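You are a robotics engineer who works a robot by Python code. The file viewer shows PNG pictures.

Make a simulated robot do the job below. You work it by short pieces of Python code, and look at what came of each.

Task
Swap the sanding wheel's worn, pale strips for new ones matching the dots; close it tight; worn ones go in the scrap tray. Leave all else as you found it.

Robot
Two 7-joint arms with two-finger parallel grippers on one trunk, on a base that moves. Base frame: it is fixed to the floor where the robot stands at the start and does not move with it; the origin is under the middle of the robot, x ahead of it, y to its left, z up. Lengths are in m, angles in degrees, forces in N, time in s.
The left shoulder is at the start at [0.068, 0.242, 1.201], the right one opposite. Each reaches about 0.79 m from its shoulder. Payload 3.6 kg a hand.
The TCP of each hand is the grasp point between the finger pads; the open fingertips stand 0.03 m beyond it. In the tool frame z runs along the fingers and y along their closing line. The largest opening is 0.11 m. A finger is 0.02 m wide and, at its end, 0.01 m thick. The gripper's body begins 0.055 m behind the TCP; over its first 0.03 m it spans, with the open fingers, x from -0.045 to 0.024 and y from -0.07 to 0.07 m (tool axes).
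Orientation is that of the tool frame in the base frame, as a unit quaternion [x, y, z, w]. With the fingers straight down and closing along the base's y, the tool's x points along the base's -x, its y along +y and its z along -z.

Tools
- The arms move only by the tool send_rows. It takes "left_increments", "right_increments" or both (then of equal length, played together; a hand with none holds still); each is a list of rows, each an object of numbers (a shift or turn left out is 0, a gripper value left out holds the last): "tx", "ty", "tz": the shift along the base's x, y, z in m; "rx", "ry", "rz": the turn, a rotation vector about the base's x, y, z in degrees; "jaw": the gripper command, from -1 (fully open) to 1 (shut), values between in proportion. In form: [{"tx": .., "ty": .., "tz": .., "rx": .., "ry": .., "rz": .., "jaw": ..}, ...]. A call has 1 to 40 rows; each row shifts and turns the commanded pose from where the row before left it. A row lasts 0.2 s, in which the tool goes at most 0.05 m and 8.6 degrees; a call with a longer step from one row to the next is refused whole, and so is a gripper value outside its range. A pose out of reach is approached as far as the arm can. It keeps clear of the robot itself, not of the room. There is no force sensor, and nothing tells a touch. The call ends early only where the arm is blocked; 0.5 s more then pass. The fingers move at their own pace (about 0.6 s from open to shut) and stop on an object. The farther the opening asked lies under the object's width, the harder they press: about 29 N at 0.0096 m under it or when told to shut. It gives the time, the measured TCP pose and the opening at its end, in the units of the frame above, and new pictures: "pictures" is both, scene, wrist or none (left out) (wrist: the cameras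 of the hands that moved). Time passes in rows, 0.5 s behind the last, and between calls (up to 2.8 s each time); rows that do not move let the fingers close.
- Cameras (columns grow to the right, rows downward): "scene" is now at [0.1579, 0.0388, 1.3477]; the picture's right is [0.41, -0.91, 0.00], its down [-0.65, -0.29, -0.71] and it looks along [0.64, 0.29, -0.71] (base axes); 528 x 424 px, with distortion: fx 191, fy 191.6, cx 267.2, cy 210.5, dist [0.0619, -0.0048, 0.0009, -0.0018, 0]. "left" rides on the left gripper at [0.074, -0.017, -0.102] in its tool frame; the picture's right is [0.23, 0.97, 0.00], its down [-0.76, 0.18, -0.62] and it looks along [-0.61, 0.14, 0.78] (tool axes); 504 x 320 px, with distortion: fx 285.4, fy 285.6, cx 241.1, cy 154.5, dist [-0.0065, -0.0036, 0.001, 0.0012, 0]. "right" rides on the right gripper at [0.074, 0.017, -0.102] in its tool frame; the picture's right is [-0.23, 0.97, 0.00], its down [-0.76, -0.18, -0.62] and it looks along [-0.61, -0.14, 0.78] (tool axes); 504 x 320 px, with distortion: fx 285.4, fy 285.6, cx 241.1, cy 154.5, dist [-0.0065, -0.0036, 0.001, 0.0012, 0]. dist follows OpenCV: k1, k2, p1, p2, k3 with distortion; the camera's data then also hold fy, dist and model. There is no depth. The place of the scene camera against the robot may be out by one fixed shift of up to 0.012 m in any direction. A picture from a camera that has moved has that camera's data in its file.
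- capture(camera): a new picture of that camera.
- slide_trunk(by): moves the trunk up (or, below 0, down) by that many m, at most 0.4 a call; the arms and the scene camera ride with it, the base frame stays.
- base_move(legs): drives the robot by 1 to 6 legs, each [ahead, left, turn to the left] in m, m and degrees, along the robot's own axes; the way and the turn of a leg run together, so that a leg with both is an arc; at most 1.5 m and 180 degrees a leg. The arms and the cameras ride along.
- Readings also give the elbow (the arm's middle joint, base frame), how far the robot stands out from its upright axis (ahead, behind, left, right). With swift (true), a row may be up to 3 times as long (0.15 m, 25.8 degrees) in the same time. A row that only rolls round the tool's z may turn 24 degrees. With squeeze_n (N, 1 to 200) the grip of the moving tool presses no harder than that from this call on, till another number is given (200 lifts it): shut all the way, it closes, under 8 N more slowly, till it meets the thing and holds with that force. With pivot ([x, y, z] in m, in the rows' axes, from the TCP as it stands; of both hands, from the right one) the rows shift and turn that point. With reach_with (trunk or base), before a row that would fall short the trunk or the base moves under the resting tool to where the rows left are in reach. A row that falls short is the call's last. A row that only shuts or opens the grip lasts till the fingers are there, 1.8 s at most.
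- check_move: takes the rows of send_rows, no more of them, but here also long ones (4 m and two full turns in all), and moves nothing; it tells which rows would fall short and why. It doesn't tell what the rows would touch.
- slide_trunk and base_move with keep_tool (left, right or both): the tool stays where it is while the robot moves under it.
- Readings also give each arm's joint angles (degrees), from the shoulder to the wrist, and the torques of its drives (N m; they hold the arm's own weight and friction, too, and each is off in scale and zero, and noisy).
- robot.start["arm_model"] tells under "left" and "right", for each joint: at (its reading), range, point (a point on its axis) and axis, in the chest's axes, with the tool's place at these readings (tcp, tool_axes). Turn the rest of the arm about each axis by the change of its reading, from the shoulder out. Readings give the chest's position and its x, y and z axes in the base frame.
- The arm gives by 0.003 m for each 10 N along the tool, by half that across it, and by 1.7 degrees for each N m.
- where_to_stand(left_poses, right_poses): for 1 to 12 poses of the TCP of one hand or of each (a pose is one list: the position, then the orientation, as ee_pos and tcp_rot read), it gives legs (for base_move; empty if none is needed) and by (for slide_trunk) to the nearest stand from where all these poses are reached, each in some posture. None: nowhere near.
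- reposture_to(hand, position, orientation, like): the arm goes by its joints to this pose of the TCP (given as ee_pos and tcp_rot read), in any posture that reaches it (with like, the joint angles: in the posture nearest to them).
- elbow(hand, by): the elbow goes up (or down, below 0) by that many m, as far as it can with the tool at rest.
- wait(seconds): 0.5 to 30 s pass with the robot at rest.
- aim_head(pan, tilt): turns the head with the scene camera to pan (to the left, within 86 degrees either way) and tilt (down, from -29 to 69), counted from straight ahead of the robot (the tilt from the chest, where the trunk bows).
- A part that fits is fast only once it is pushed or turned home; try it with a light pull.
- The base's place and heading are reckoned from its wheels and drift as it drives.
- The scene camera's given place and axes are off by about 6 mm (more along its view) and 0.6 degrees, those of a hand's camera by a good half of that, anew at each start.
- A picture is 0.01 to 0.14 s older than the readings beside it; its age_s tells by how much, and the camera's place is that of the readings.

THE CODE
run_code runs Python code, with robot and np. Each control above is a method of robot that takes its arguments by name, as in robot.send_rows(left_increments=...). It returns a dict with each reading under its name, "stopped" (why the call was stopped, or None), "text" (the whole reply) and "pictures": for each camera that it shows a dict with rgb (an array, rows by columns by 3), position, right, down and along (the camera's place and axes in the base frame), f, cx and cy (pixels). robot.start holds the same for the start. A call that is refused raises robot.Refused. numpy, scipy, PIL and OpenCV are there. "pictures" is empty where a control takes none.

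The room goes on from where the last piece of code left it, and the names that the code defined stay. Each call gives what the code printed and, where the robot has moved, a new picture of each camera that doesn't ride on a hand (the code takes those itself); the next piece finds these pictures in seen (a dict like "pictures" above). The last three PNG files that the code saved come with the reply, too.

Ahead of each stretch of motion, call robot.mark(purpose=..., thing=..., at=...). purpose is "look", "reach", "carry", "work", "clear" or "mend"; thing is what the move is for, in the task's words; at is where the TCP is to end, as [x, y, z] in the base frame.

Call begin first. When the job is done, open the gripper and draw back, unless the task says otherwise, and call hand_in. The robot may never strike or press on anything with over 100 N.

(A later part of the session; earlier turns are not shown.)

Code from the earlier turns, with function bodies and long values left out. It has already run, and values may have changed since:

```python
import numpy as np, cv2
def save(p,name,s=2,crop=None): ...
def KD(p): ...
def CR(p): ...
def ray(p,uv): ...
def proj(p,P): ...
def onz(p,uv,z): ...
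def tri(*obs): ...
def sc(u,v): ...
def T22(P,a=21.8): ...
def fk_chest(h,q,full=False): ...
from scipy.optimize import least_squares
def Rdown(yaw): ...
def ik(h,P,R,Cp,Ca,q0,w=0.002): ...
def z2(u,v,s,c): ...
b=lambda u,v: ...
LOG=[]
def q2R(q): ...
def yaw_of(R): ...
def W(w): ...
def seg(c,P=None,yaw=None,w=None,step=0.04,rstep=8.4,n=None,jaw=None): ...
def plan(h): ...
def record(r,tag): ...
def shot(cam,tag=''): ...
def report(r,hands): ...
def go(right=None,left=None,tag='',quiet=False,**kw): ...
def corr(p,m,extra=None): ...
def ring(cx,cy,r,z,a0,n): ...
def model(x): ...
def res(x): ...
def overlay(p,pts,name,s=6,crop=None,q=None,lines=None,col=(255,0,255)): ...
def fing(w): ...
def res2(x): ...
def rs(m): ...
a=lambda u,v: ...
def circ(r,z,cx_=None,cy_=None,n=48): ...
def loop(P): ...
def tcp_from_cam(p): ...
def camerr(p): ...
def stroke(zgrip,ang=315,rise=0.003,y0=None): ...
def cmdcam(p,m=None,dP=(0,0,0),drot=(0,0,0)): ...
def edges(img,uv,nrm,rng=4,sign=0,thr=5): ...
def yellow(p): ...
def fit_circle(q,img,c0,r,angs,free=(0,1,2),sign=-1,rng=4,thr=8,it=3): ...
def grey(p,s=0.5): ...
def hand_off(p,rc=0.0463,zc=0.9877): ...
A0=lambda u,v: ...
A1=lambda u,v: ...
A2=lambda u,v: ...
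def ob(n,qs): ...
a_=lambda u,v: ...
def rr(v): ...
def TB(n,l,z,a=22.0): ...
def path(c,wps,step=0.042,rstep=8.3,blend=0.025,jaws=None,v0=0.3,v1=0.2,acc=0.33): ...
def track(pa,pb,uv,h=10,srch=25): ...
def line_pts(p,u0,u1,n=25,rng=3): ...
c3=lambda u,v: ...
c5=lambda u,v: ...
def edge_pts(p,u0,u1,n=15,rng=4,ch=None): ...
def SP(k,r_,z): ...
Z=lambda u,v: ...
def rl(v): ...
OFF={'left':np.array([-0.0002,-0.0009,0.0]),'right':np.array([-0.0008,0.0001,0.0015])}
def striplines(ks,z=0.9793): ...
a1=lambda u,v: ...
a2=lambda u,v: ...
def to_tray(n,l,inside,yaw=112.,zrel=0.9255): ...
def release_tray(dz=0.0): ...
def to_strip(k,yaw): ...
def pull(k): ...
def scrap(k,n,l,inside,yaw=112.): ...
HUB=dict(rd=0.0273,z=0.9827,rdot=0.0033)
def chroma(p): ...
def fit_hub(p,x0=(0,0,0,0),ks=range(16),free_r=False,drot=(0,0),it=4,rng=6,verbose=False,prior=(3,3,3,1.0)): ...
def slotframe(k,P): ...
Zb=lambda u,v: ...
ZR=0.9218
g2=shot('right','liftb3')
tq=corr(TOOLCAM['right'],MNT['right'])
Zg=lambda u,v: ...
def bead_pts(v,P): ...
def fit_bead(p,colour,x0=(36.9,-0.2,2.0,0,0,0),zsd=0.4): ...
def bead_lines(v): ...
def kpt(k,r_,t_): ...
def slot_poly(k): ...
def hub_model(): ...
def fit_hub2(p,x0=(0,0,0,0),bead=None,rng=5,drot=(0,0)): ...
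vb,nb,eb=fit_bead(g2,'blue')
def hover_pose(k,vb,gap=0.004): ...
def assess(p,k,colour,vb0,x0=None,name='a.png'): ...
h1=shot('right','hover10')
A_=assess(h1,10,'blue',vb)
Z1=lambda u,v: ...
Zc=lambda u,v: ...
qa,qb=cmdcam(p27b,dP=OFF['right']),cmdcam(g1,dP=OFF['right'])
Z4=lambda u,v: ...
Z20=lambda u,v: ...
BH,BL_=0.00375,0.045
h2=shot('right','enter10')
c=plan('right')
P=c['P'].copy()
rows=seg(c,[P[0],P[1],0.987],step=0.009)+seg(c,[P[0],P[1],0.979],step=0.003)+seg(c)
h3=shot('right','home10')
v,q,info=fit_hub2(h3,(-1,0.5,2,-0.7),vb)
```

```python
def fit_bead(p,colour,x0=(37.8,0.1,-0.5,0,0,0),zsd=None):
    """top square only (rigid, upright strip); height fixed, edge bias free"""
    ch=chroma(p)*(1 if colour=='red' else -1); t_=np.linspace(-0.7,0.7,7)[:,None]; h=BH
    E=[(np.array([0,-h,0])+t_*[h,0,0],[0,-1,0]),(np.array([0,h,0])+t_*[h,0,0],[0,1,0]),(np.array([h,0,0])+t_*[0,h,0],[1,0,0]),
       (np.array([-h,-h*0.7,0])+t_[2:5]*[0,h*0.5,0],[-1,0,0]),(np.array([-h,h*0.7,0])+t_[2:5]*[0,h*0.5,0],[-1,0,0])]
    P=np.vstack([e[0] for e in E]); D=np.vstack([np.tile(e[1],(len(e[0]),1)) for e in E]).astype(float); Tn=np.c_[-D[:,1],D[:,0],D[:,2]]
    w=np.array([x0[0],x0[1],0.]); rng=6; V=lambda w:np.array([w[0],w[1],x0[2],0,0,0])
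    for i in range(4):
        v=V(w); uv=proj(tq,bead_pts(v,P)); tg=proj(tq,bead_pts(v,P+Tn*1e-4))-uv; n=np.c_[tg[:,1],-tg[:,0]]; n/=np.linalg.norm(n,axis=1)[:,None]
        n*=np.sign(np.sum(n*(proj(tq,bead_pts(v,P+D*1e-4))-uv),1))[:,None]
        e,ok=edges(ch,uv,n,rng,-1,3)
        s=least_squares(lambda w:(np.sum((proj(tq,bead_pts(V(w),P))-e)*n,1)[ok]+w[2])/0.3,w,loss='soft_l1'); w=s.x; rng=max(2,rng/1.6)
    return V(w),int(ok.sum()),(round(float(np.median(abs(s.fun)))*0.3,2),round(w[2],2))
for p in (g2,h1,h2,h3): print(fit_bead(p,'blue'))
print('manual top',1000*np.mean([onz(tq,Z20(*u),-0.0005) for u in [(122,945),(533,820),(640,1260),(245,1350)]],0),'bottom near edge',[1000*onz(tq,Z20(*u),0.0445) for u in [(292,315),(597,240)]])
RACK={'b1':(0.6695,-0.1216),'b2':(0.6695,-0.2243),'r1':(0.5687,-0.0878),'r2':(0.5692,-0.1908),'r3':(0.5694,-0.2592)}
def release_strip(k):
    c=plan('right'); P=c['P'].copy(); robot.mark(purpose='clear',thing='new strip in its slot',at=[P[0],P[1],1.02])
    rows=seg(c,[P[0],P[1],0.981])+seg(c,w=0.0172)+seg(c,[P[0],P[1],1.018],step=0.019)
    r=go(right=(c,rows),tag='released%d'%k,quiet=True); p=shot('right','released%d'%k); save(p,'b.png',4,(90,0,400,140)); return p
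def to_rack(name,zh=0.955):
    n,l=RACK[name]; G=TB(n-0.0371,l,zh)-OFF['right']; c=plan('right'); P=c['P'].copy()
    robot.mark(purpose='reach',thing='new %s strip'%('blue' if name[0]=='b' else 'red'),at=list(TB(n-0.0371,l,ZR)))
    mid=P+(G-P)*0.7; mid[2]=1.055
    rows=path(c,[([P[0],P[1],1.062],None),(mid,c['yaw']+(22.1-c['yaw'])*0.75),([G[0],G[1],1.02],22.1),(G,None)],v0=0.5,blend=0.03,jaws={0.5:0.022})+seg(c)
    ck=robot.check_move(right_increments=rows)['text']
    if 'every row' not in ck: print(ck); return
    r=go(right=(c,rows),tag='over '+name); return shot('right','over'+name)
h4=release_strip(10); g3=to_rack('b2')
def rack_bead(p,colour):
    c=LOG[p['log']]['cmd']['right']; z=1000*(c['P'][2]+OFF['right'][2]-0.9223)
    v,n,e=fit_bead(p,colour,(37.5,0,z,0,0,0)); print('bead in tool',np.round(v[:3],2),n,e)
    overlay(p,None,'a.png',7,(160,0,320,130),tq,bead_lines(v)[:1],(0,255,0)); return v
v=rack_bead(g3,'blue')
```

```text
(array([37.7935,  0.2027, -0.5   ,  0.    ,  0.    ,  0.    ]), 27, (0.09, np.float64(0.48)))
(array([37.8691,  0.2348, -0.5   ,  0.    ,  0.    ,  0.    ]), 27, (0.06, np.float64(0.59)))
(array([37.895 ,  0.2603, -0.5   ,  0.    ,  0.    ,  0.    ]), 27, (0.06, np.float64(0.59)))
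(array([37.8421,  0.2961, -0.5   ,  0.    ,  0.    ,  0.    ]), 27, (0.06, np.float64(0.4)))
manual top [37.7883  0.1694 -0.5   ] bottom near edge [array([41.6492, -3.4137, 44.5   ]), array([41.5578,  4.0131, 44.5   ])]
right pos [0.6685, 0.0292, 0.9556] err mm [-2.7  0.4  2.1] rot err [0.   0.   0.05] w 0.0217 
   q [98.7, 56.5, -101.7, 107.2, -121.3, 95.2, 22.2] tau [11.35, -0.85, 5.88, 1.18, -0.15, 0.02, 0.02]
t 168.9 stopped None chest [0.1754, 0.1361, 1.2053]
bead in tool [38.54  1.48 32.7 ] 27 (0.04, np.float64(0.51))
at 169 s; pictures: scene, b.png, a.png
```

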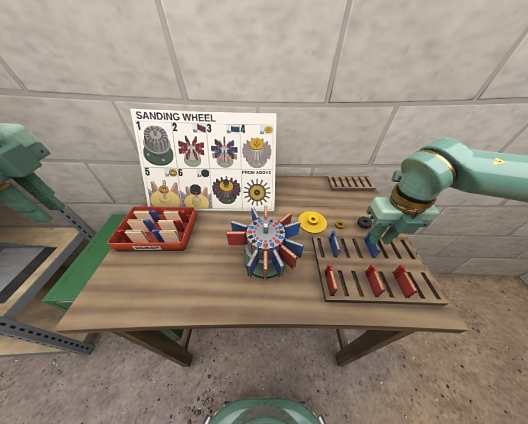

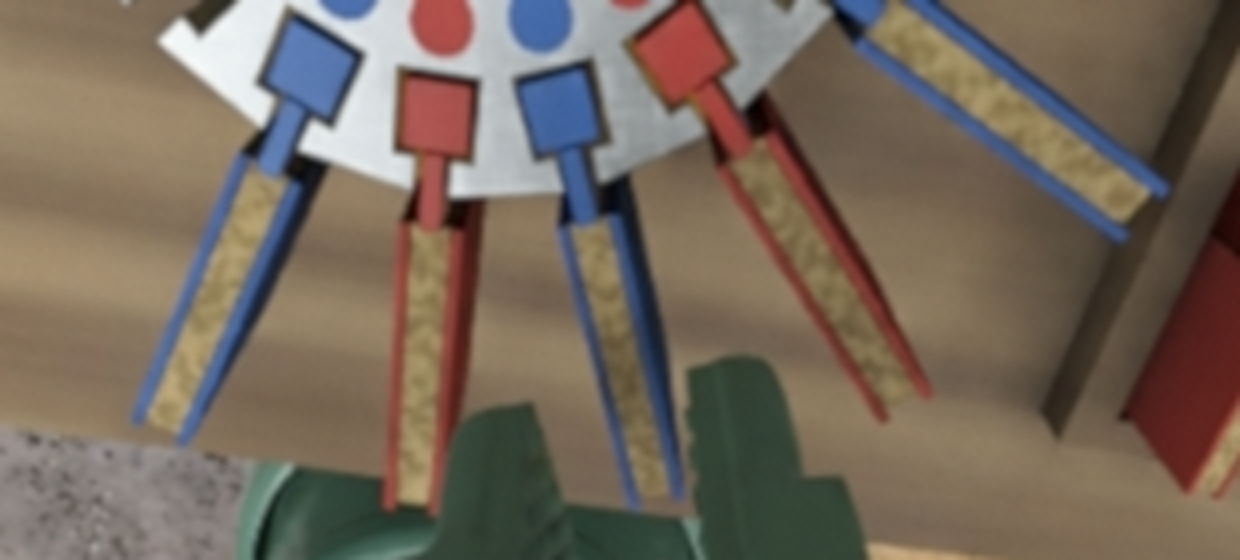

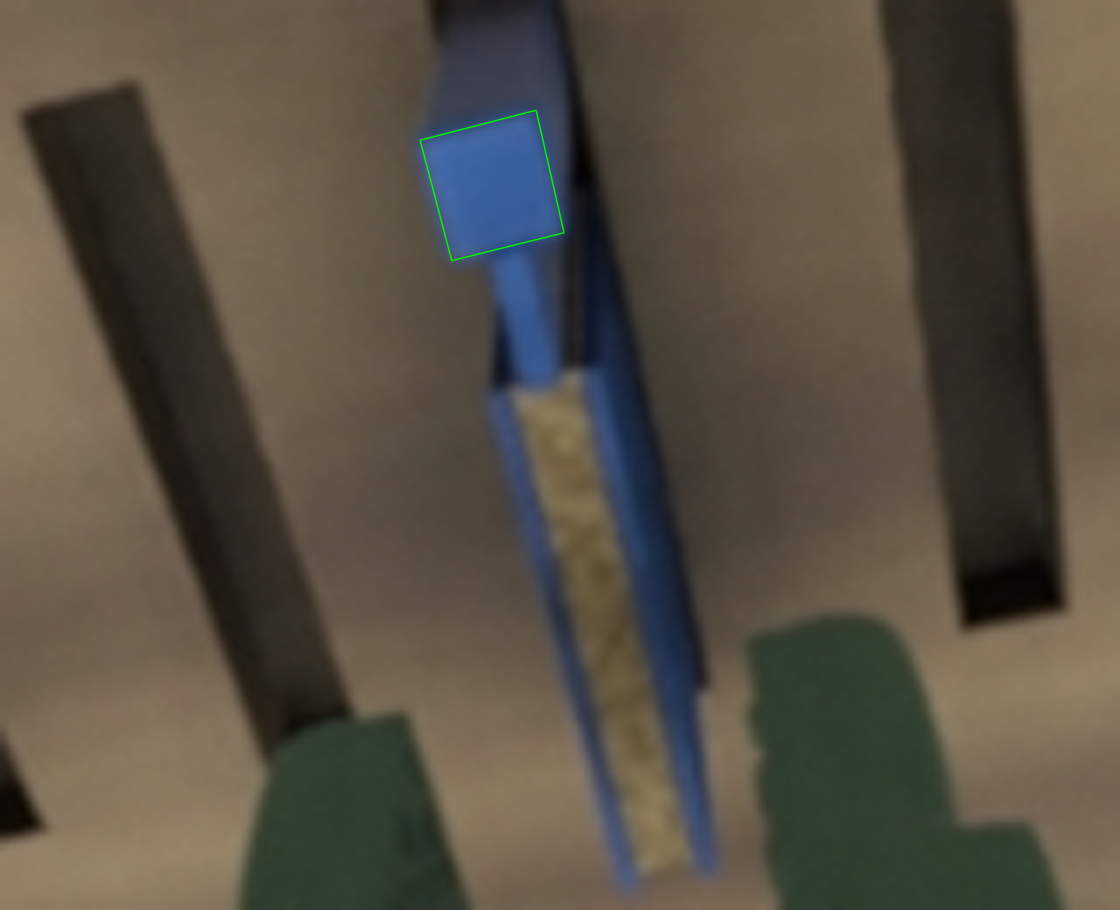

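```python
AZ0=-0.2
OFFW=np.array([-0.0011,0.0005,0.0007]); VB=np.array([37.8,0.2,-0.5,0,0,0])
def grab(v):
    c=plan('right'); G=c['P']+c['R']@np.array([v[0]-37.8,v[1]-0.1,0])/1000; G[2]=ZR-OFF['right'][2]
    rows=seg(c,[G[0],G[1],c['P'][2]-0.012])+seg(c,G,step=0.012)+seg(c)+seg(c,jaw=1.)
    r=go(right=(c,rows),tag='grab',quiet=True); print('width',r['right_width']); return 0.005<r['right_width']<0.009 and not r['stopped']
def carry_rows(k,yw,zt=1.08):
    H,_=hover_pose(k,VB); c=plan('right'); P=c['P'].copy(); Hc=H-OFFW; y0=c['yaw']
    rows=seg(c,P+[0,0,0.006],step=0.006)+seg(c,P+[0,0,0.02],step=0.014)
    mid=P+(Hc-P)*0.3; mid[2]=zt
    rows+=path(c,[([P[0],P[1],1.03],None),(mid,y0+(yw-y0)*0.3),([Hc[0],Hc[1],zt],yw),(Hc+[0,0,0.006],None)],v0=0.5,blend=0.022)+seg(c,Hc,step=0.003)+seg(c)
    return c,rows
def carry(k,yw,colour,zt=1.08):
    c,rows=carry_rows(k,yw,zt); ck=robot.check_move(right_increments=rows)['text']
    if 'every row' not in ck: print(ck); return
    robot.mark(purpose='carry',thing='new %s strip'%colour,at=list(c['P']))
    r=go(right=(c,rows),tag='hover%d'%k); p=shot('right','hover%d'%k); return assess(p,k,colour,VB,np.r_[OFFW*1000,0])
if grab(v): A_=carry(6,AZ0+135-180,'blue')
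```

```text
width 0.0072
right pos [0.4947, 0.3455, 1.033] err mm [-0.8  0.7  2.5] rot err [-0.11  0.04  0.02] w 0.0072 
   q [98.4, -0.2, -87.3, 86.8, -126.6, 113.6, 117.2] tau [13.76, -0.9, 5.64, 1.06, -0.11, 0.02, 0.07]
t 174.6 stopped None chest [0.1757, 0.1353, 1.205]
bead [38.46  0.3  -0.5   0.    0.    0.  ] 26 (0.11, np.float64(0.55)) | hand off [-0.21  0.97 -0.61 -0.17] {'n': 116, 'med': 0.11, 'sd': array([0.04, 0.06, 0.16, 0.07])}
  bead bottom (r-36.8,t) [-0.96 -0.74] top [-0.96 -0.74] bottom over hub mm 2.7 dyaw -0.17
at 175 s; pictures: scene, a.png
```

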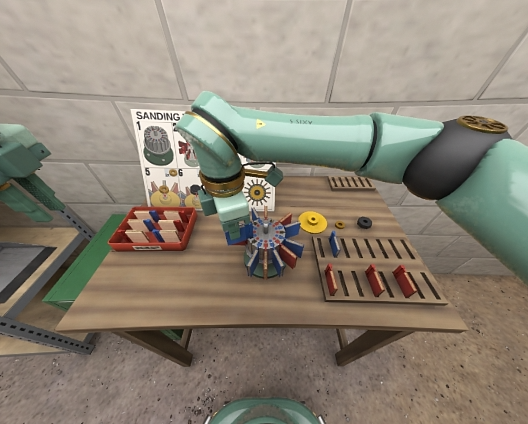

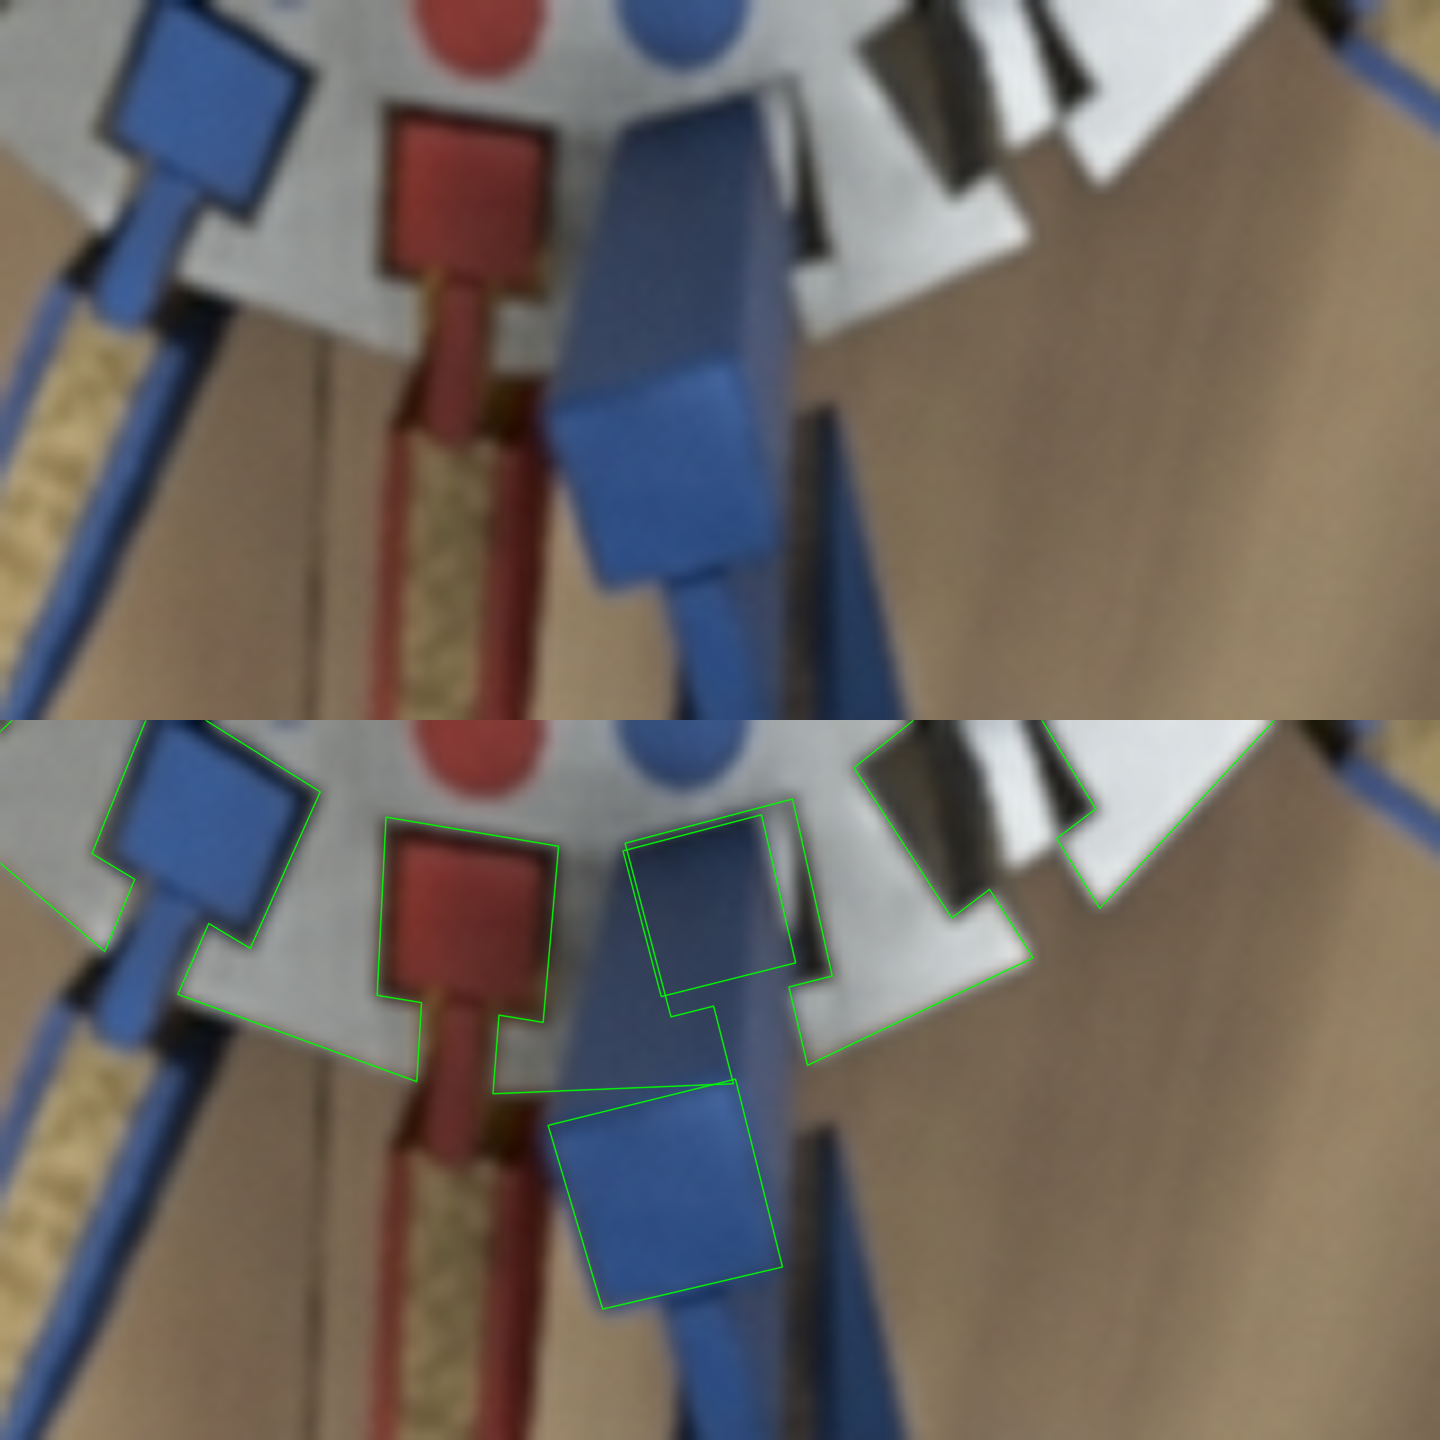

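```python
def nudge(A,k,colour,dz=0.0,extra=(0,0)):
    a_=np.radians(AZ0+22.5*k); ex=(np.array([np.cos(a_),np.sin(a_),0])*extra[0]+np.array([-np.sin(a_),np.cos(a_),0])*extra[1])/1000
    c=plan('right'); rows=seg(c,c['P']+A['err']+ex+[0,0,dz])+seg(c)
    r=go(right=(c,rows),tag='nudge%d'%k,quiet=True); p=shot('right','nudge%d'%k); return assess(p,k,colour,VB,A['v'])
robot.mark(purpose='work',thing='new blue strip (slide into slot)',at=list(SP(6,0.0752,0.982)))
A_=nudge(A_,6,'blue',-0.0005,(0,0.15))
```

```text
bead [38.46  0.33 -0.5   0.    0.    0.  ] 27 (0.07, np.float64(0.57)) | hand off [-1.03  0.48 -0.25 -0.14] {'n': 111, 'med': 0.1, 'sd': array([0.04, 0.06, 0.16, 0.07])}
  bead bottom (r-36.8,t) [0.24 1.09] top [0.24 1.09] bottom over hub mm 2.6 dyaw -0.14
at 175 s; pictures: scene, a.png
```

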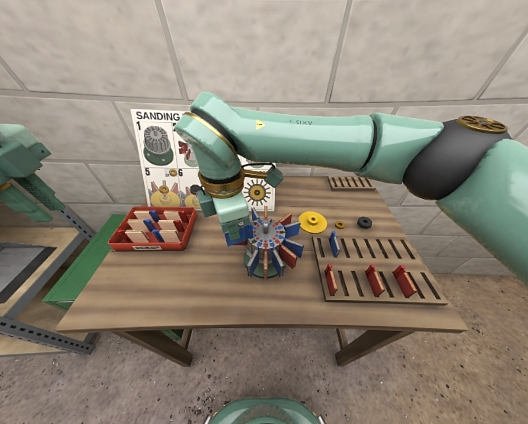

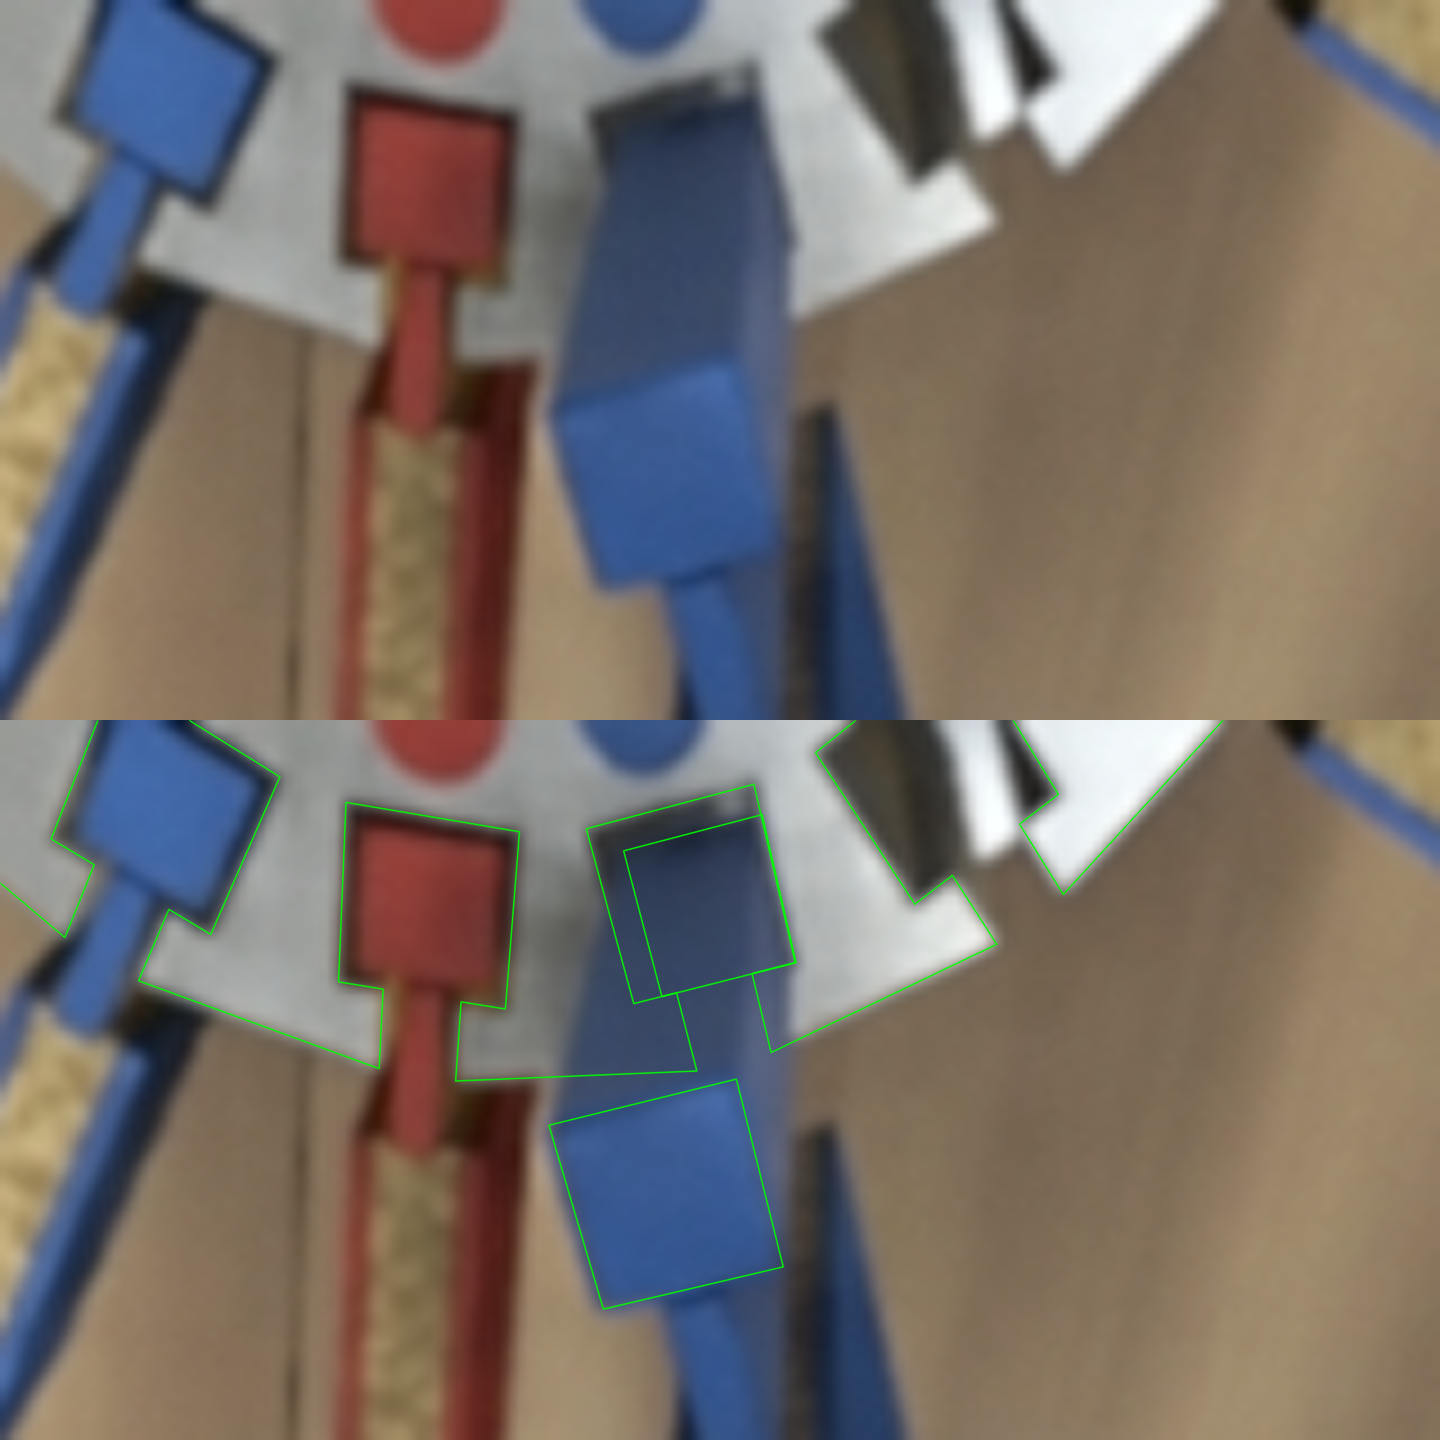

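```python
p=shot('right','re6'); A_=assess(p,6,'blue',VB,A_['v'],name=None); print(p['age_s'])
```

```text
bead [38.44  0.34 -0.5   0.    0.    0.  ] 27 (0.1, np.float64(0.56)) | hand off [-1.03  0.47 -0.23 -0.14] {'n': 111, 'med': 0.09, 'sd': array([0.04, 0.06, 0.16, 0.07])}
  bead bottom (r-36.8,t) [0.25 1.09] top [0.25 1.09] bottom over hub mm 2.6 dyaw -0.14
0.118
at 175 s; pictures: none, as the robot has not moved
```

```python
A2=dict(A_); A2['err']=A_['err']*0.75
A_=nudge(A2,6,'blue',-0.0005); print(LOG[-1]['r']['clock'])
```

```text
bead [38.44  0.33 -0.5   0.    0.    0.  ] 27 (0.14, np.float64(0.57)) | hand off [-0.94  0.81  0.23 -0.2 ] {'n': 110, 'med': 0.09, 'sd': array([0.04, 0.07, 0.17, 0.07])}
  bead bottom (r-36.8,t) [0.24 0.01] top [0.24 0.01] bottom over hub mm 2.5 dyaw -0.2
175.8
at 176 s; pictures: scene, a.png
```

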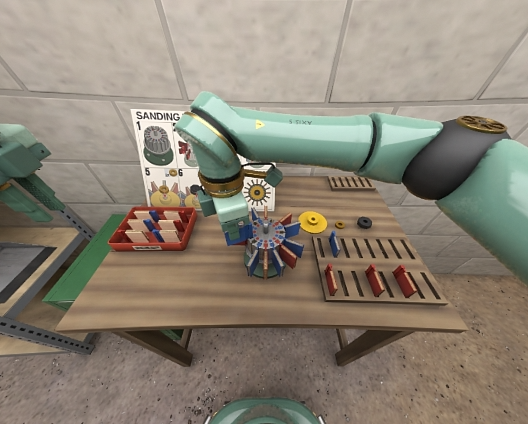

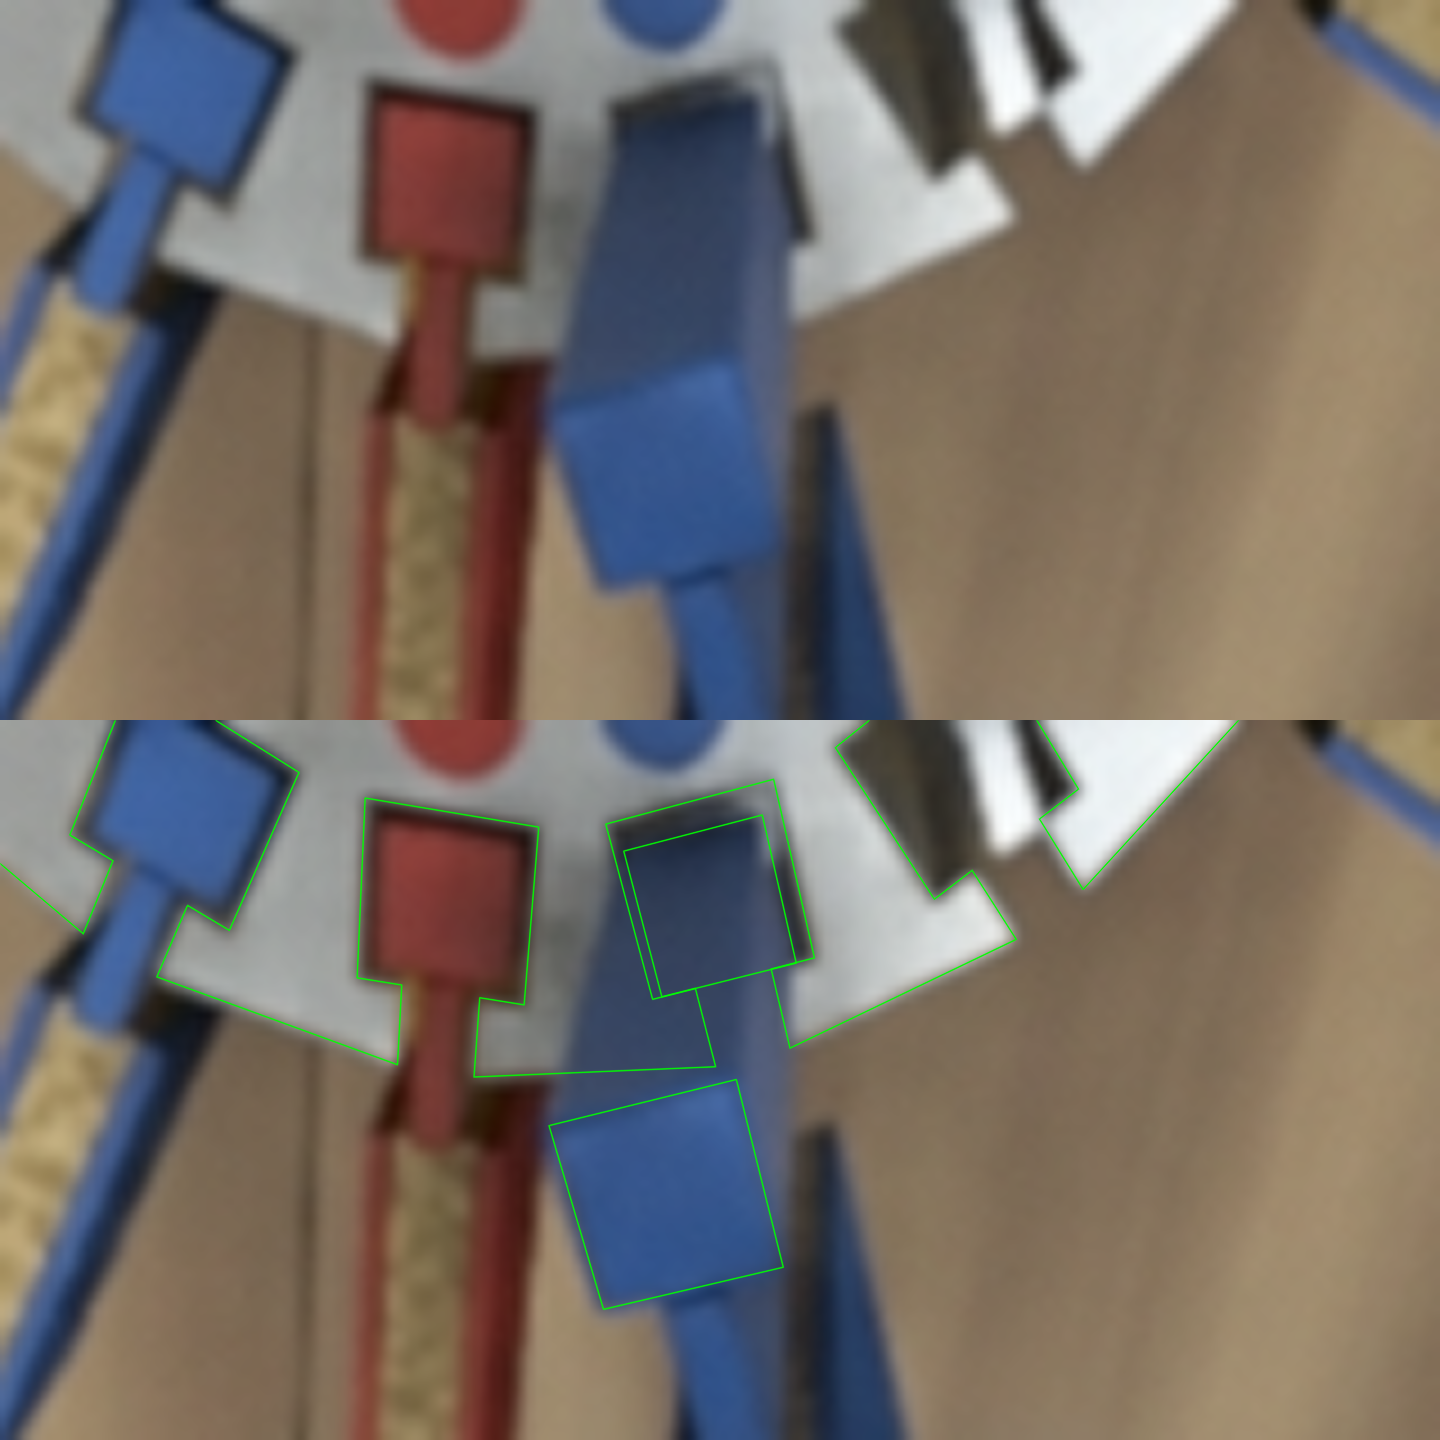

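```python
def insert(A,k,colour,lat=np.zeros(3)):
    c=plan('right'); P0=c['P'].copy(); gap=A['Bb'][2]-HUB['z']
    rows=(seg(c,P0+lat+[0,0,-0.0007]) if np.linalg.norm(lat)>0 else [])+seg(c,P0+lat+[0,0,-gap-0.0055],step=0.0028)+seg(c)
    r=go(right=(c,rows),tag='enter%d'%k,quiet=True); p=shot('right','enter%d'%k); v,q,info=fit_hub2(p,A['v'],A['vb']); vb2=fit_bead(p,colour,A['vb'])[0]
    print('enter',np.round(v,2),info,np.round(vb2[:2]-A['vb'][:2],2),r['right_joint torques'])
    if r['stopped'] or v[2]>2.2 or np.linalg.norm(vb2[:2]-A['vb'][:2])>0.5:
        save(p,'a.png',8,(150,0,310,110)); print('NOT IN'); return False
    c=plan('right'); P=c['P'].copy(); rows=seg(c,[P[0],P[1],0.987],step=0.0095)+seg(c,[P[0],P[1],0.979],step=0.004)+seg(c)
    r=go(right=(c,rows),tag='home%d'%k,quiet=True); p=shot('right','home%d'%k); v,q,info=fit_hub2(p,np.r_[v[:2],2.8,v[3]],A['vb']); za=c['P'][2]+v[2]/1000
    print('home',np.round(v,2),info,'actual z',round(za,4),r['right_joint torques']); save(p,'c.png',6,(150,0,310,110))
    return not r['stopped'] and za<0.9835
if insert(A_,6,'blue'):
    release_strip(6); g=to_rack('r3'); v=rack_bead(g,'red')
```

```text
enter [-0.56  1.02  0.63 -0.25] {'n': 121, 'med': 0.1, 'sd': array([0.04, 0.06, 0.14, 0.06])} [-0.03  0.03] [12.73, -0.21, 5.56, 0.47, -0.35, -0.31, -0.07]
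home [-0.55  1.15  2.71 -0.4 ] {'n': 198, 'med': 0.16, 'sd': array([0.02, 0.04, 0.07, 0.04])} actual z 0.9817 [11.55, -3.45, 4.82, 1.57, 0.1, -0.61, -0.1]
right pos [0.5916, -0.0403, 0.9549] err mm [0.2 0.7 1.4] rot err [-0.13  0.09  0.05] w 0.022 
   q [98.4, 74.3, -103.0, 128.5, -126.7, 96.4, 25.7] tau [6.94, -1.18, 4.69, 1.55, -0.09, -0.1, -0.03]
t 183.1 stopped None chest [0.1749, 0.1342, 1.2049]
bead in tool [37.55  1.02 32.7 ] 27 (0.12, np.float64(0.55))
at 183 s; pictures: scene, c.png, b.png, a.png
```

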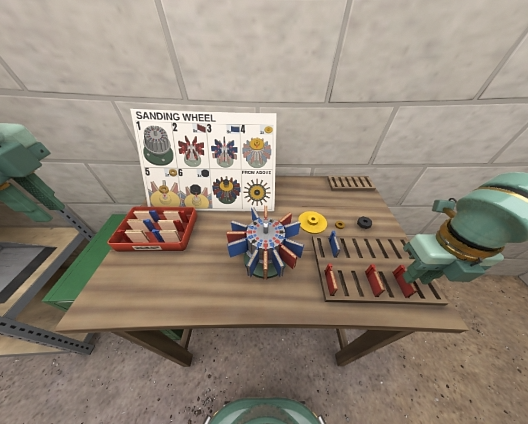

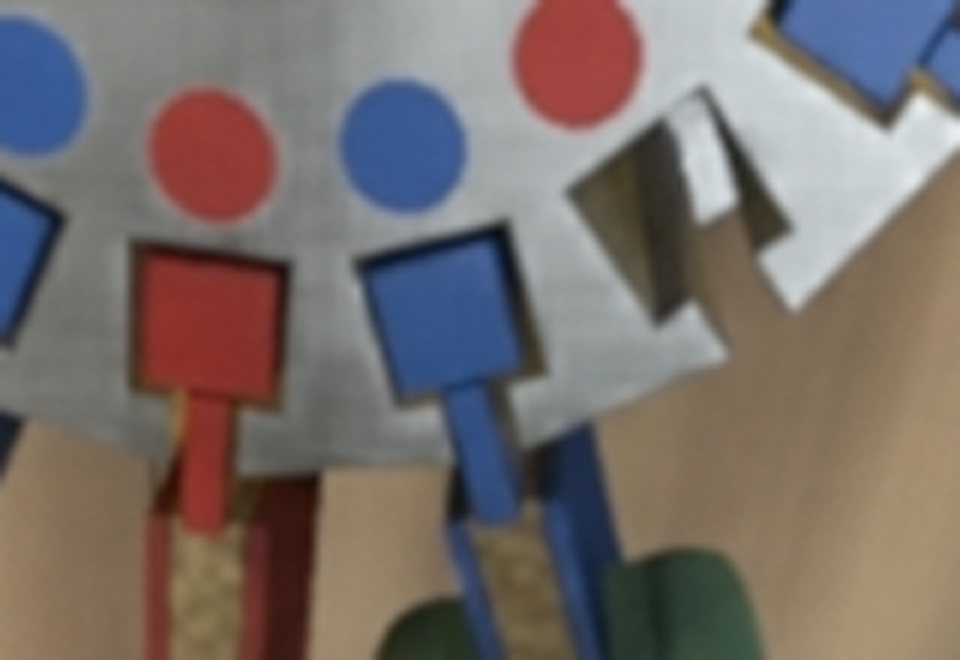

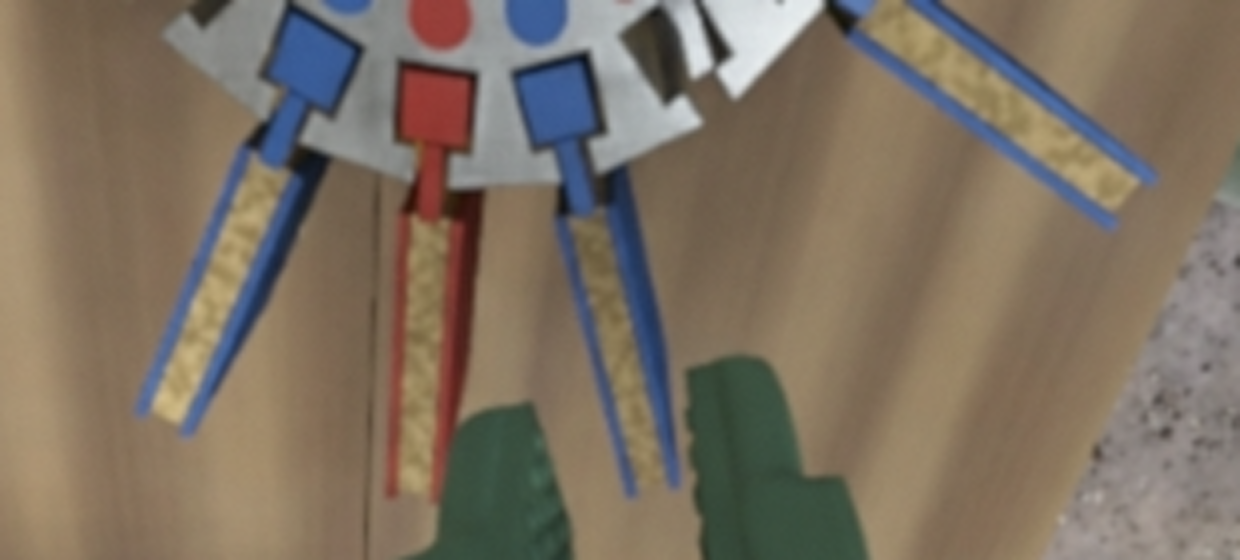

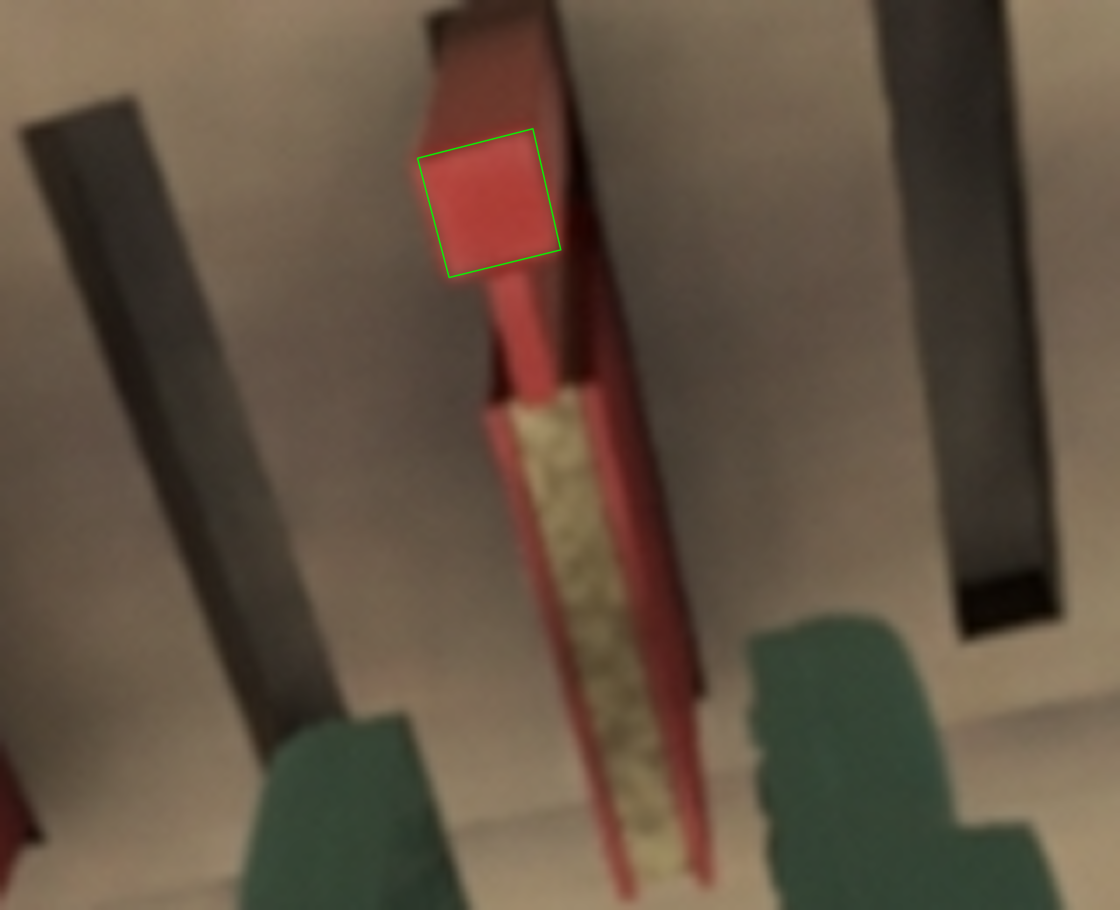

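```python
OFFW=np.array([-0.0006,0.0009,0.0002]); VB=np.array([38.0,0.25,-0.5,0,0,0])
if grab(v): A_=carry(7,AZ0+157.5-180,'red')
```

```text
width 0.0069
right pos [0.4771, 0.3214, 1.032] err mm [-1.4  1.   1. ] rot err [-0.13 -0.09  0.21] w 0.0069 
   q [100.8, 3.1, -88.9, 95.7, -122.9, 111.1, 101.3] tau [12.02, -1.16, 6.06, 1.11, -0.13, -0.05, 0.02]
t 189.0 stopped None chest [0.1756, 0.1364, 1.2015]
bead [39.02  0.45 -0.5   0.    0.    0.  ] 22 (0.13, np.float64(0.71)) | hand off [-1.3   1.18 -0.67 -0.13] {'n': 105, 'med': 0.14, 'sd': array([0.04, 0.09, 0.22, 0.08])}
  bead bottom (r-36.8,t) [-0.27  0.31] top [-0.27  0.31] bottom over hub mm 3.1 dyaw -0.13
at 189 s; pictures: scene, a.png
```

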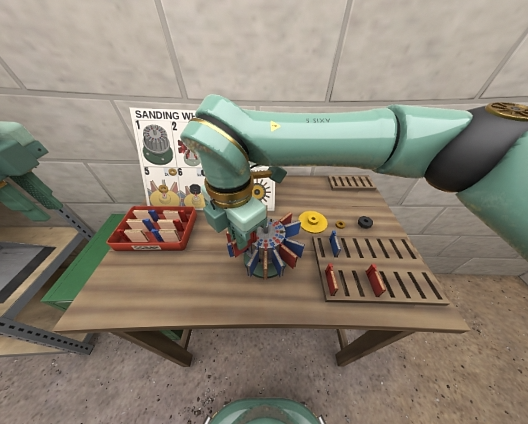

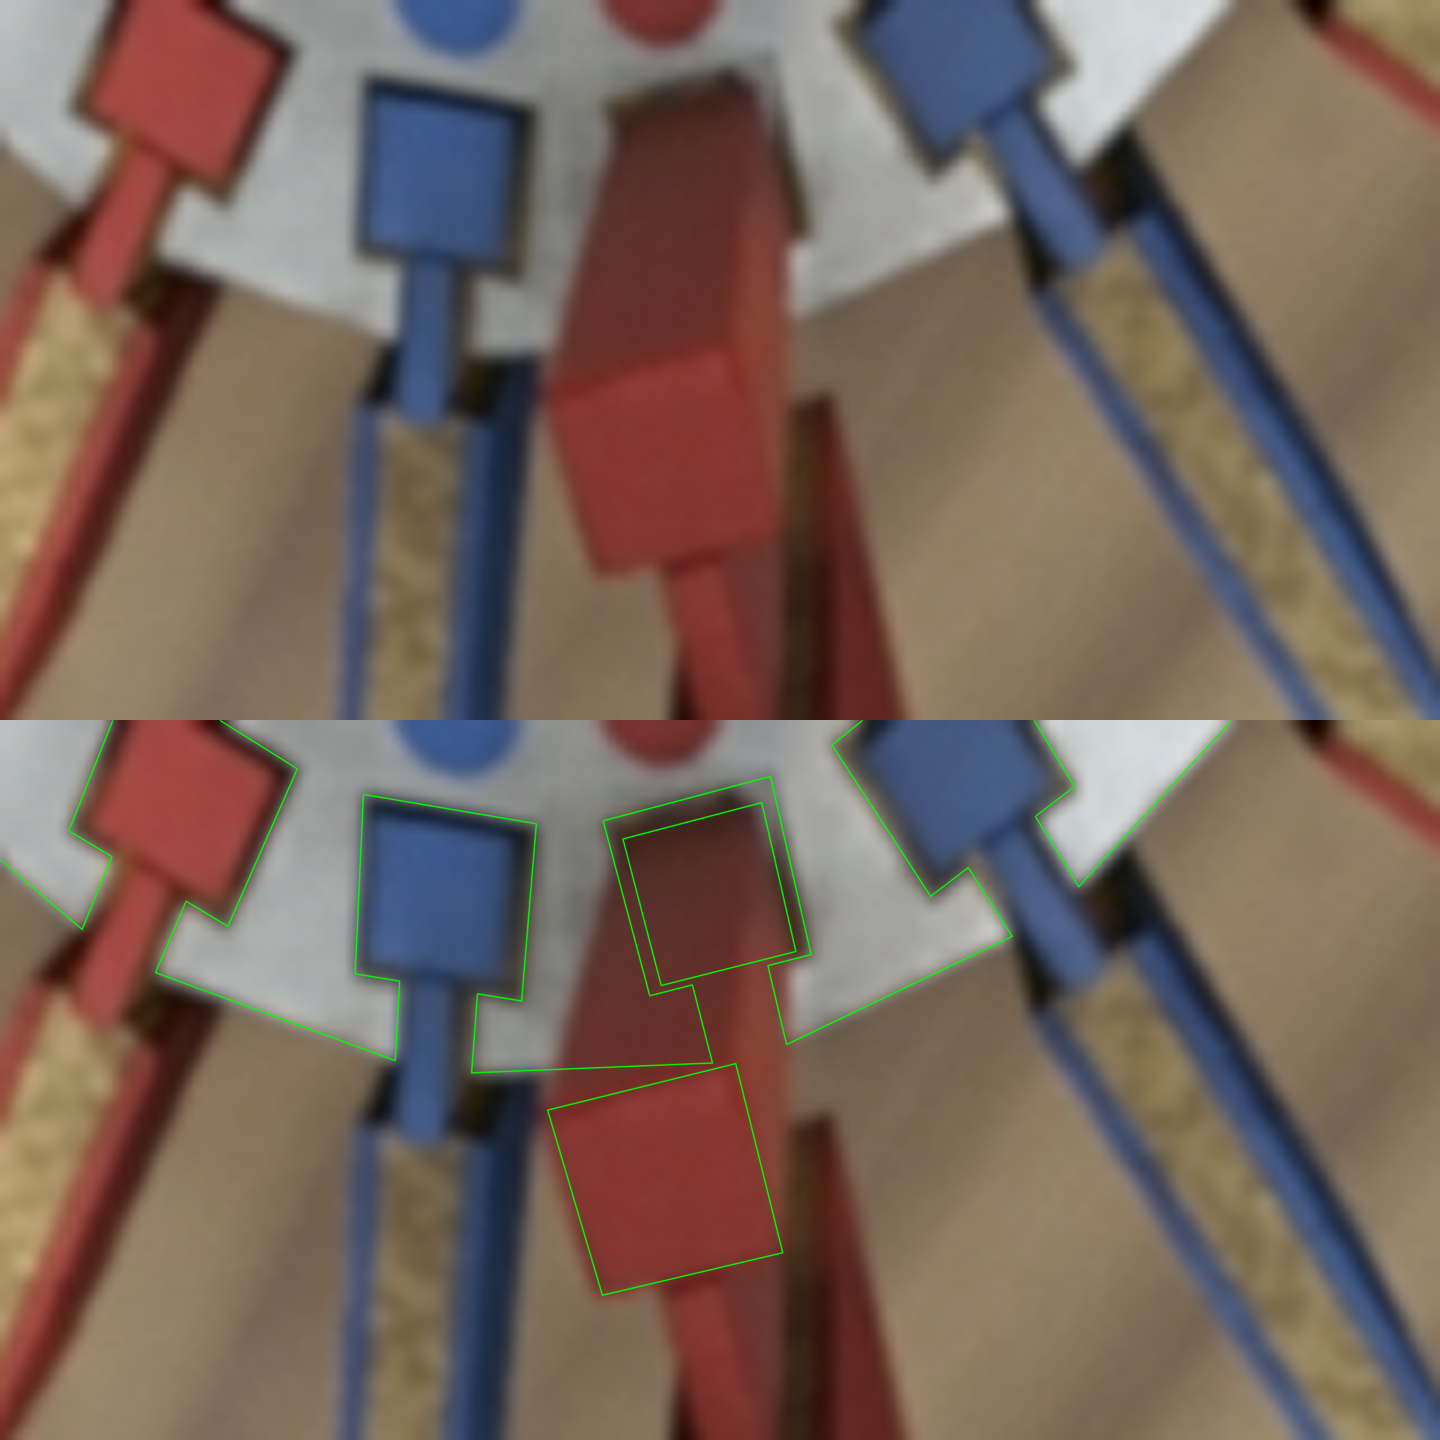

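```python
robot.mark(purpose='work',thing='new red strip (slide into slot)',at=list(SP(7,0.0755,0.982)))
if insert(A_,7,'red'):
    release_strip(7); g=to_rack('r2'); v=rack_bead(g,'red')
```

```text
enter [-0.93  1.64 -0.19 -0.16] {'n': 118, 'med': 0.12, 'sd': array([0.03, 0.08, 0.17, 0.07])} [ 0.04 -0.02] [12.08, -0.02, 6.51, 0.72, -0.27, -0.23, 0.0]
home [-0.77  1.53  3.14 -0.04] {'n': 206, 'med': 0.18, 'sd': array([0.02, 0.04, 0.07, 0.04])} actual z 0.9821 [11.1, -0.37, 3.57, 0.52, -0.39, 0.01, 0.01]
right pos [0.5656, 0.0248, 0.9548] err mm [-0.   2.5  1.3] rot err [ 0.07 -0.34  0.27] w 0.0221 
   q [98.9, 62.2, -103.1, 131.0, -127.1, 96.6, 40.0] tau [8.06, -1.23, 4.71, 1.72, -0.14, -0.07, 0.02]
t 196.0 stopped None chest [0.1775, 0.1359, 1.2013]
bead in tool [36.42  2.96 32.7 ] 27 (0.17, np.float64(0.61))
at 196 s; pictures: scene, c.png, b.png, a.png
```

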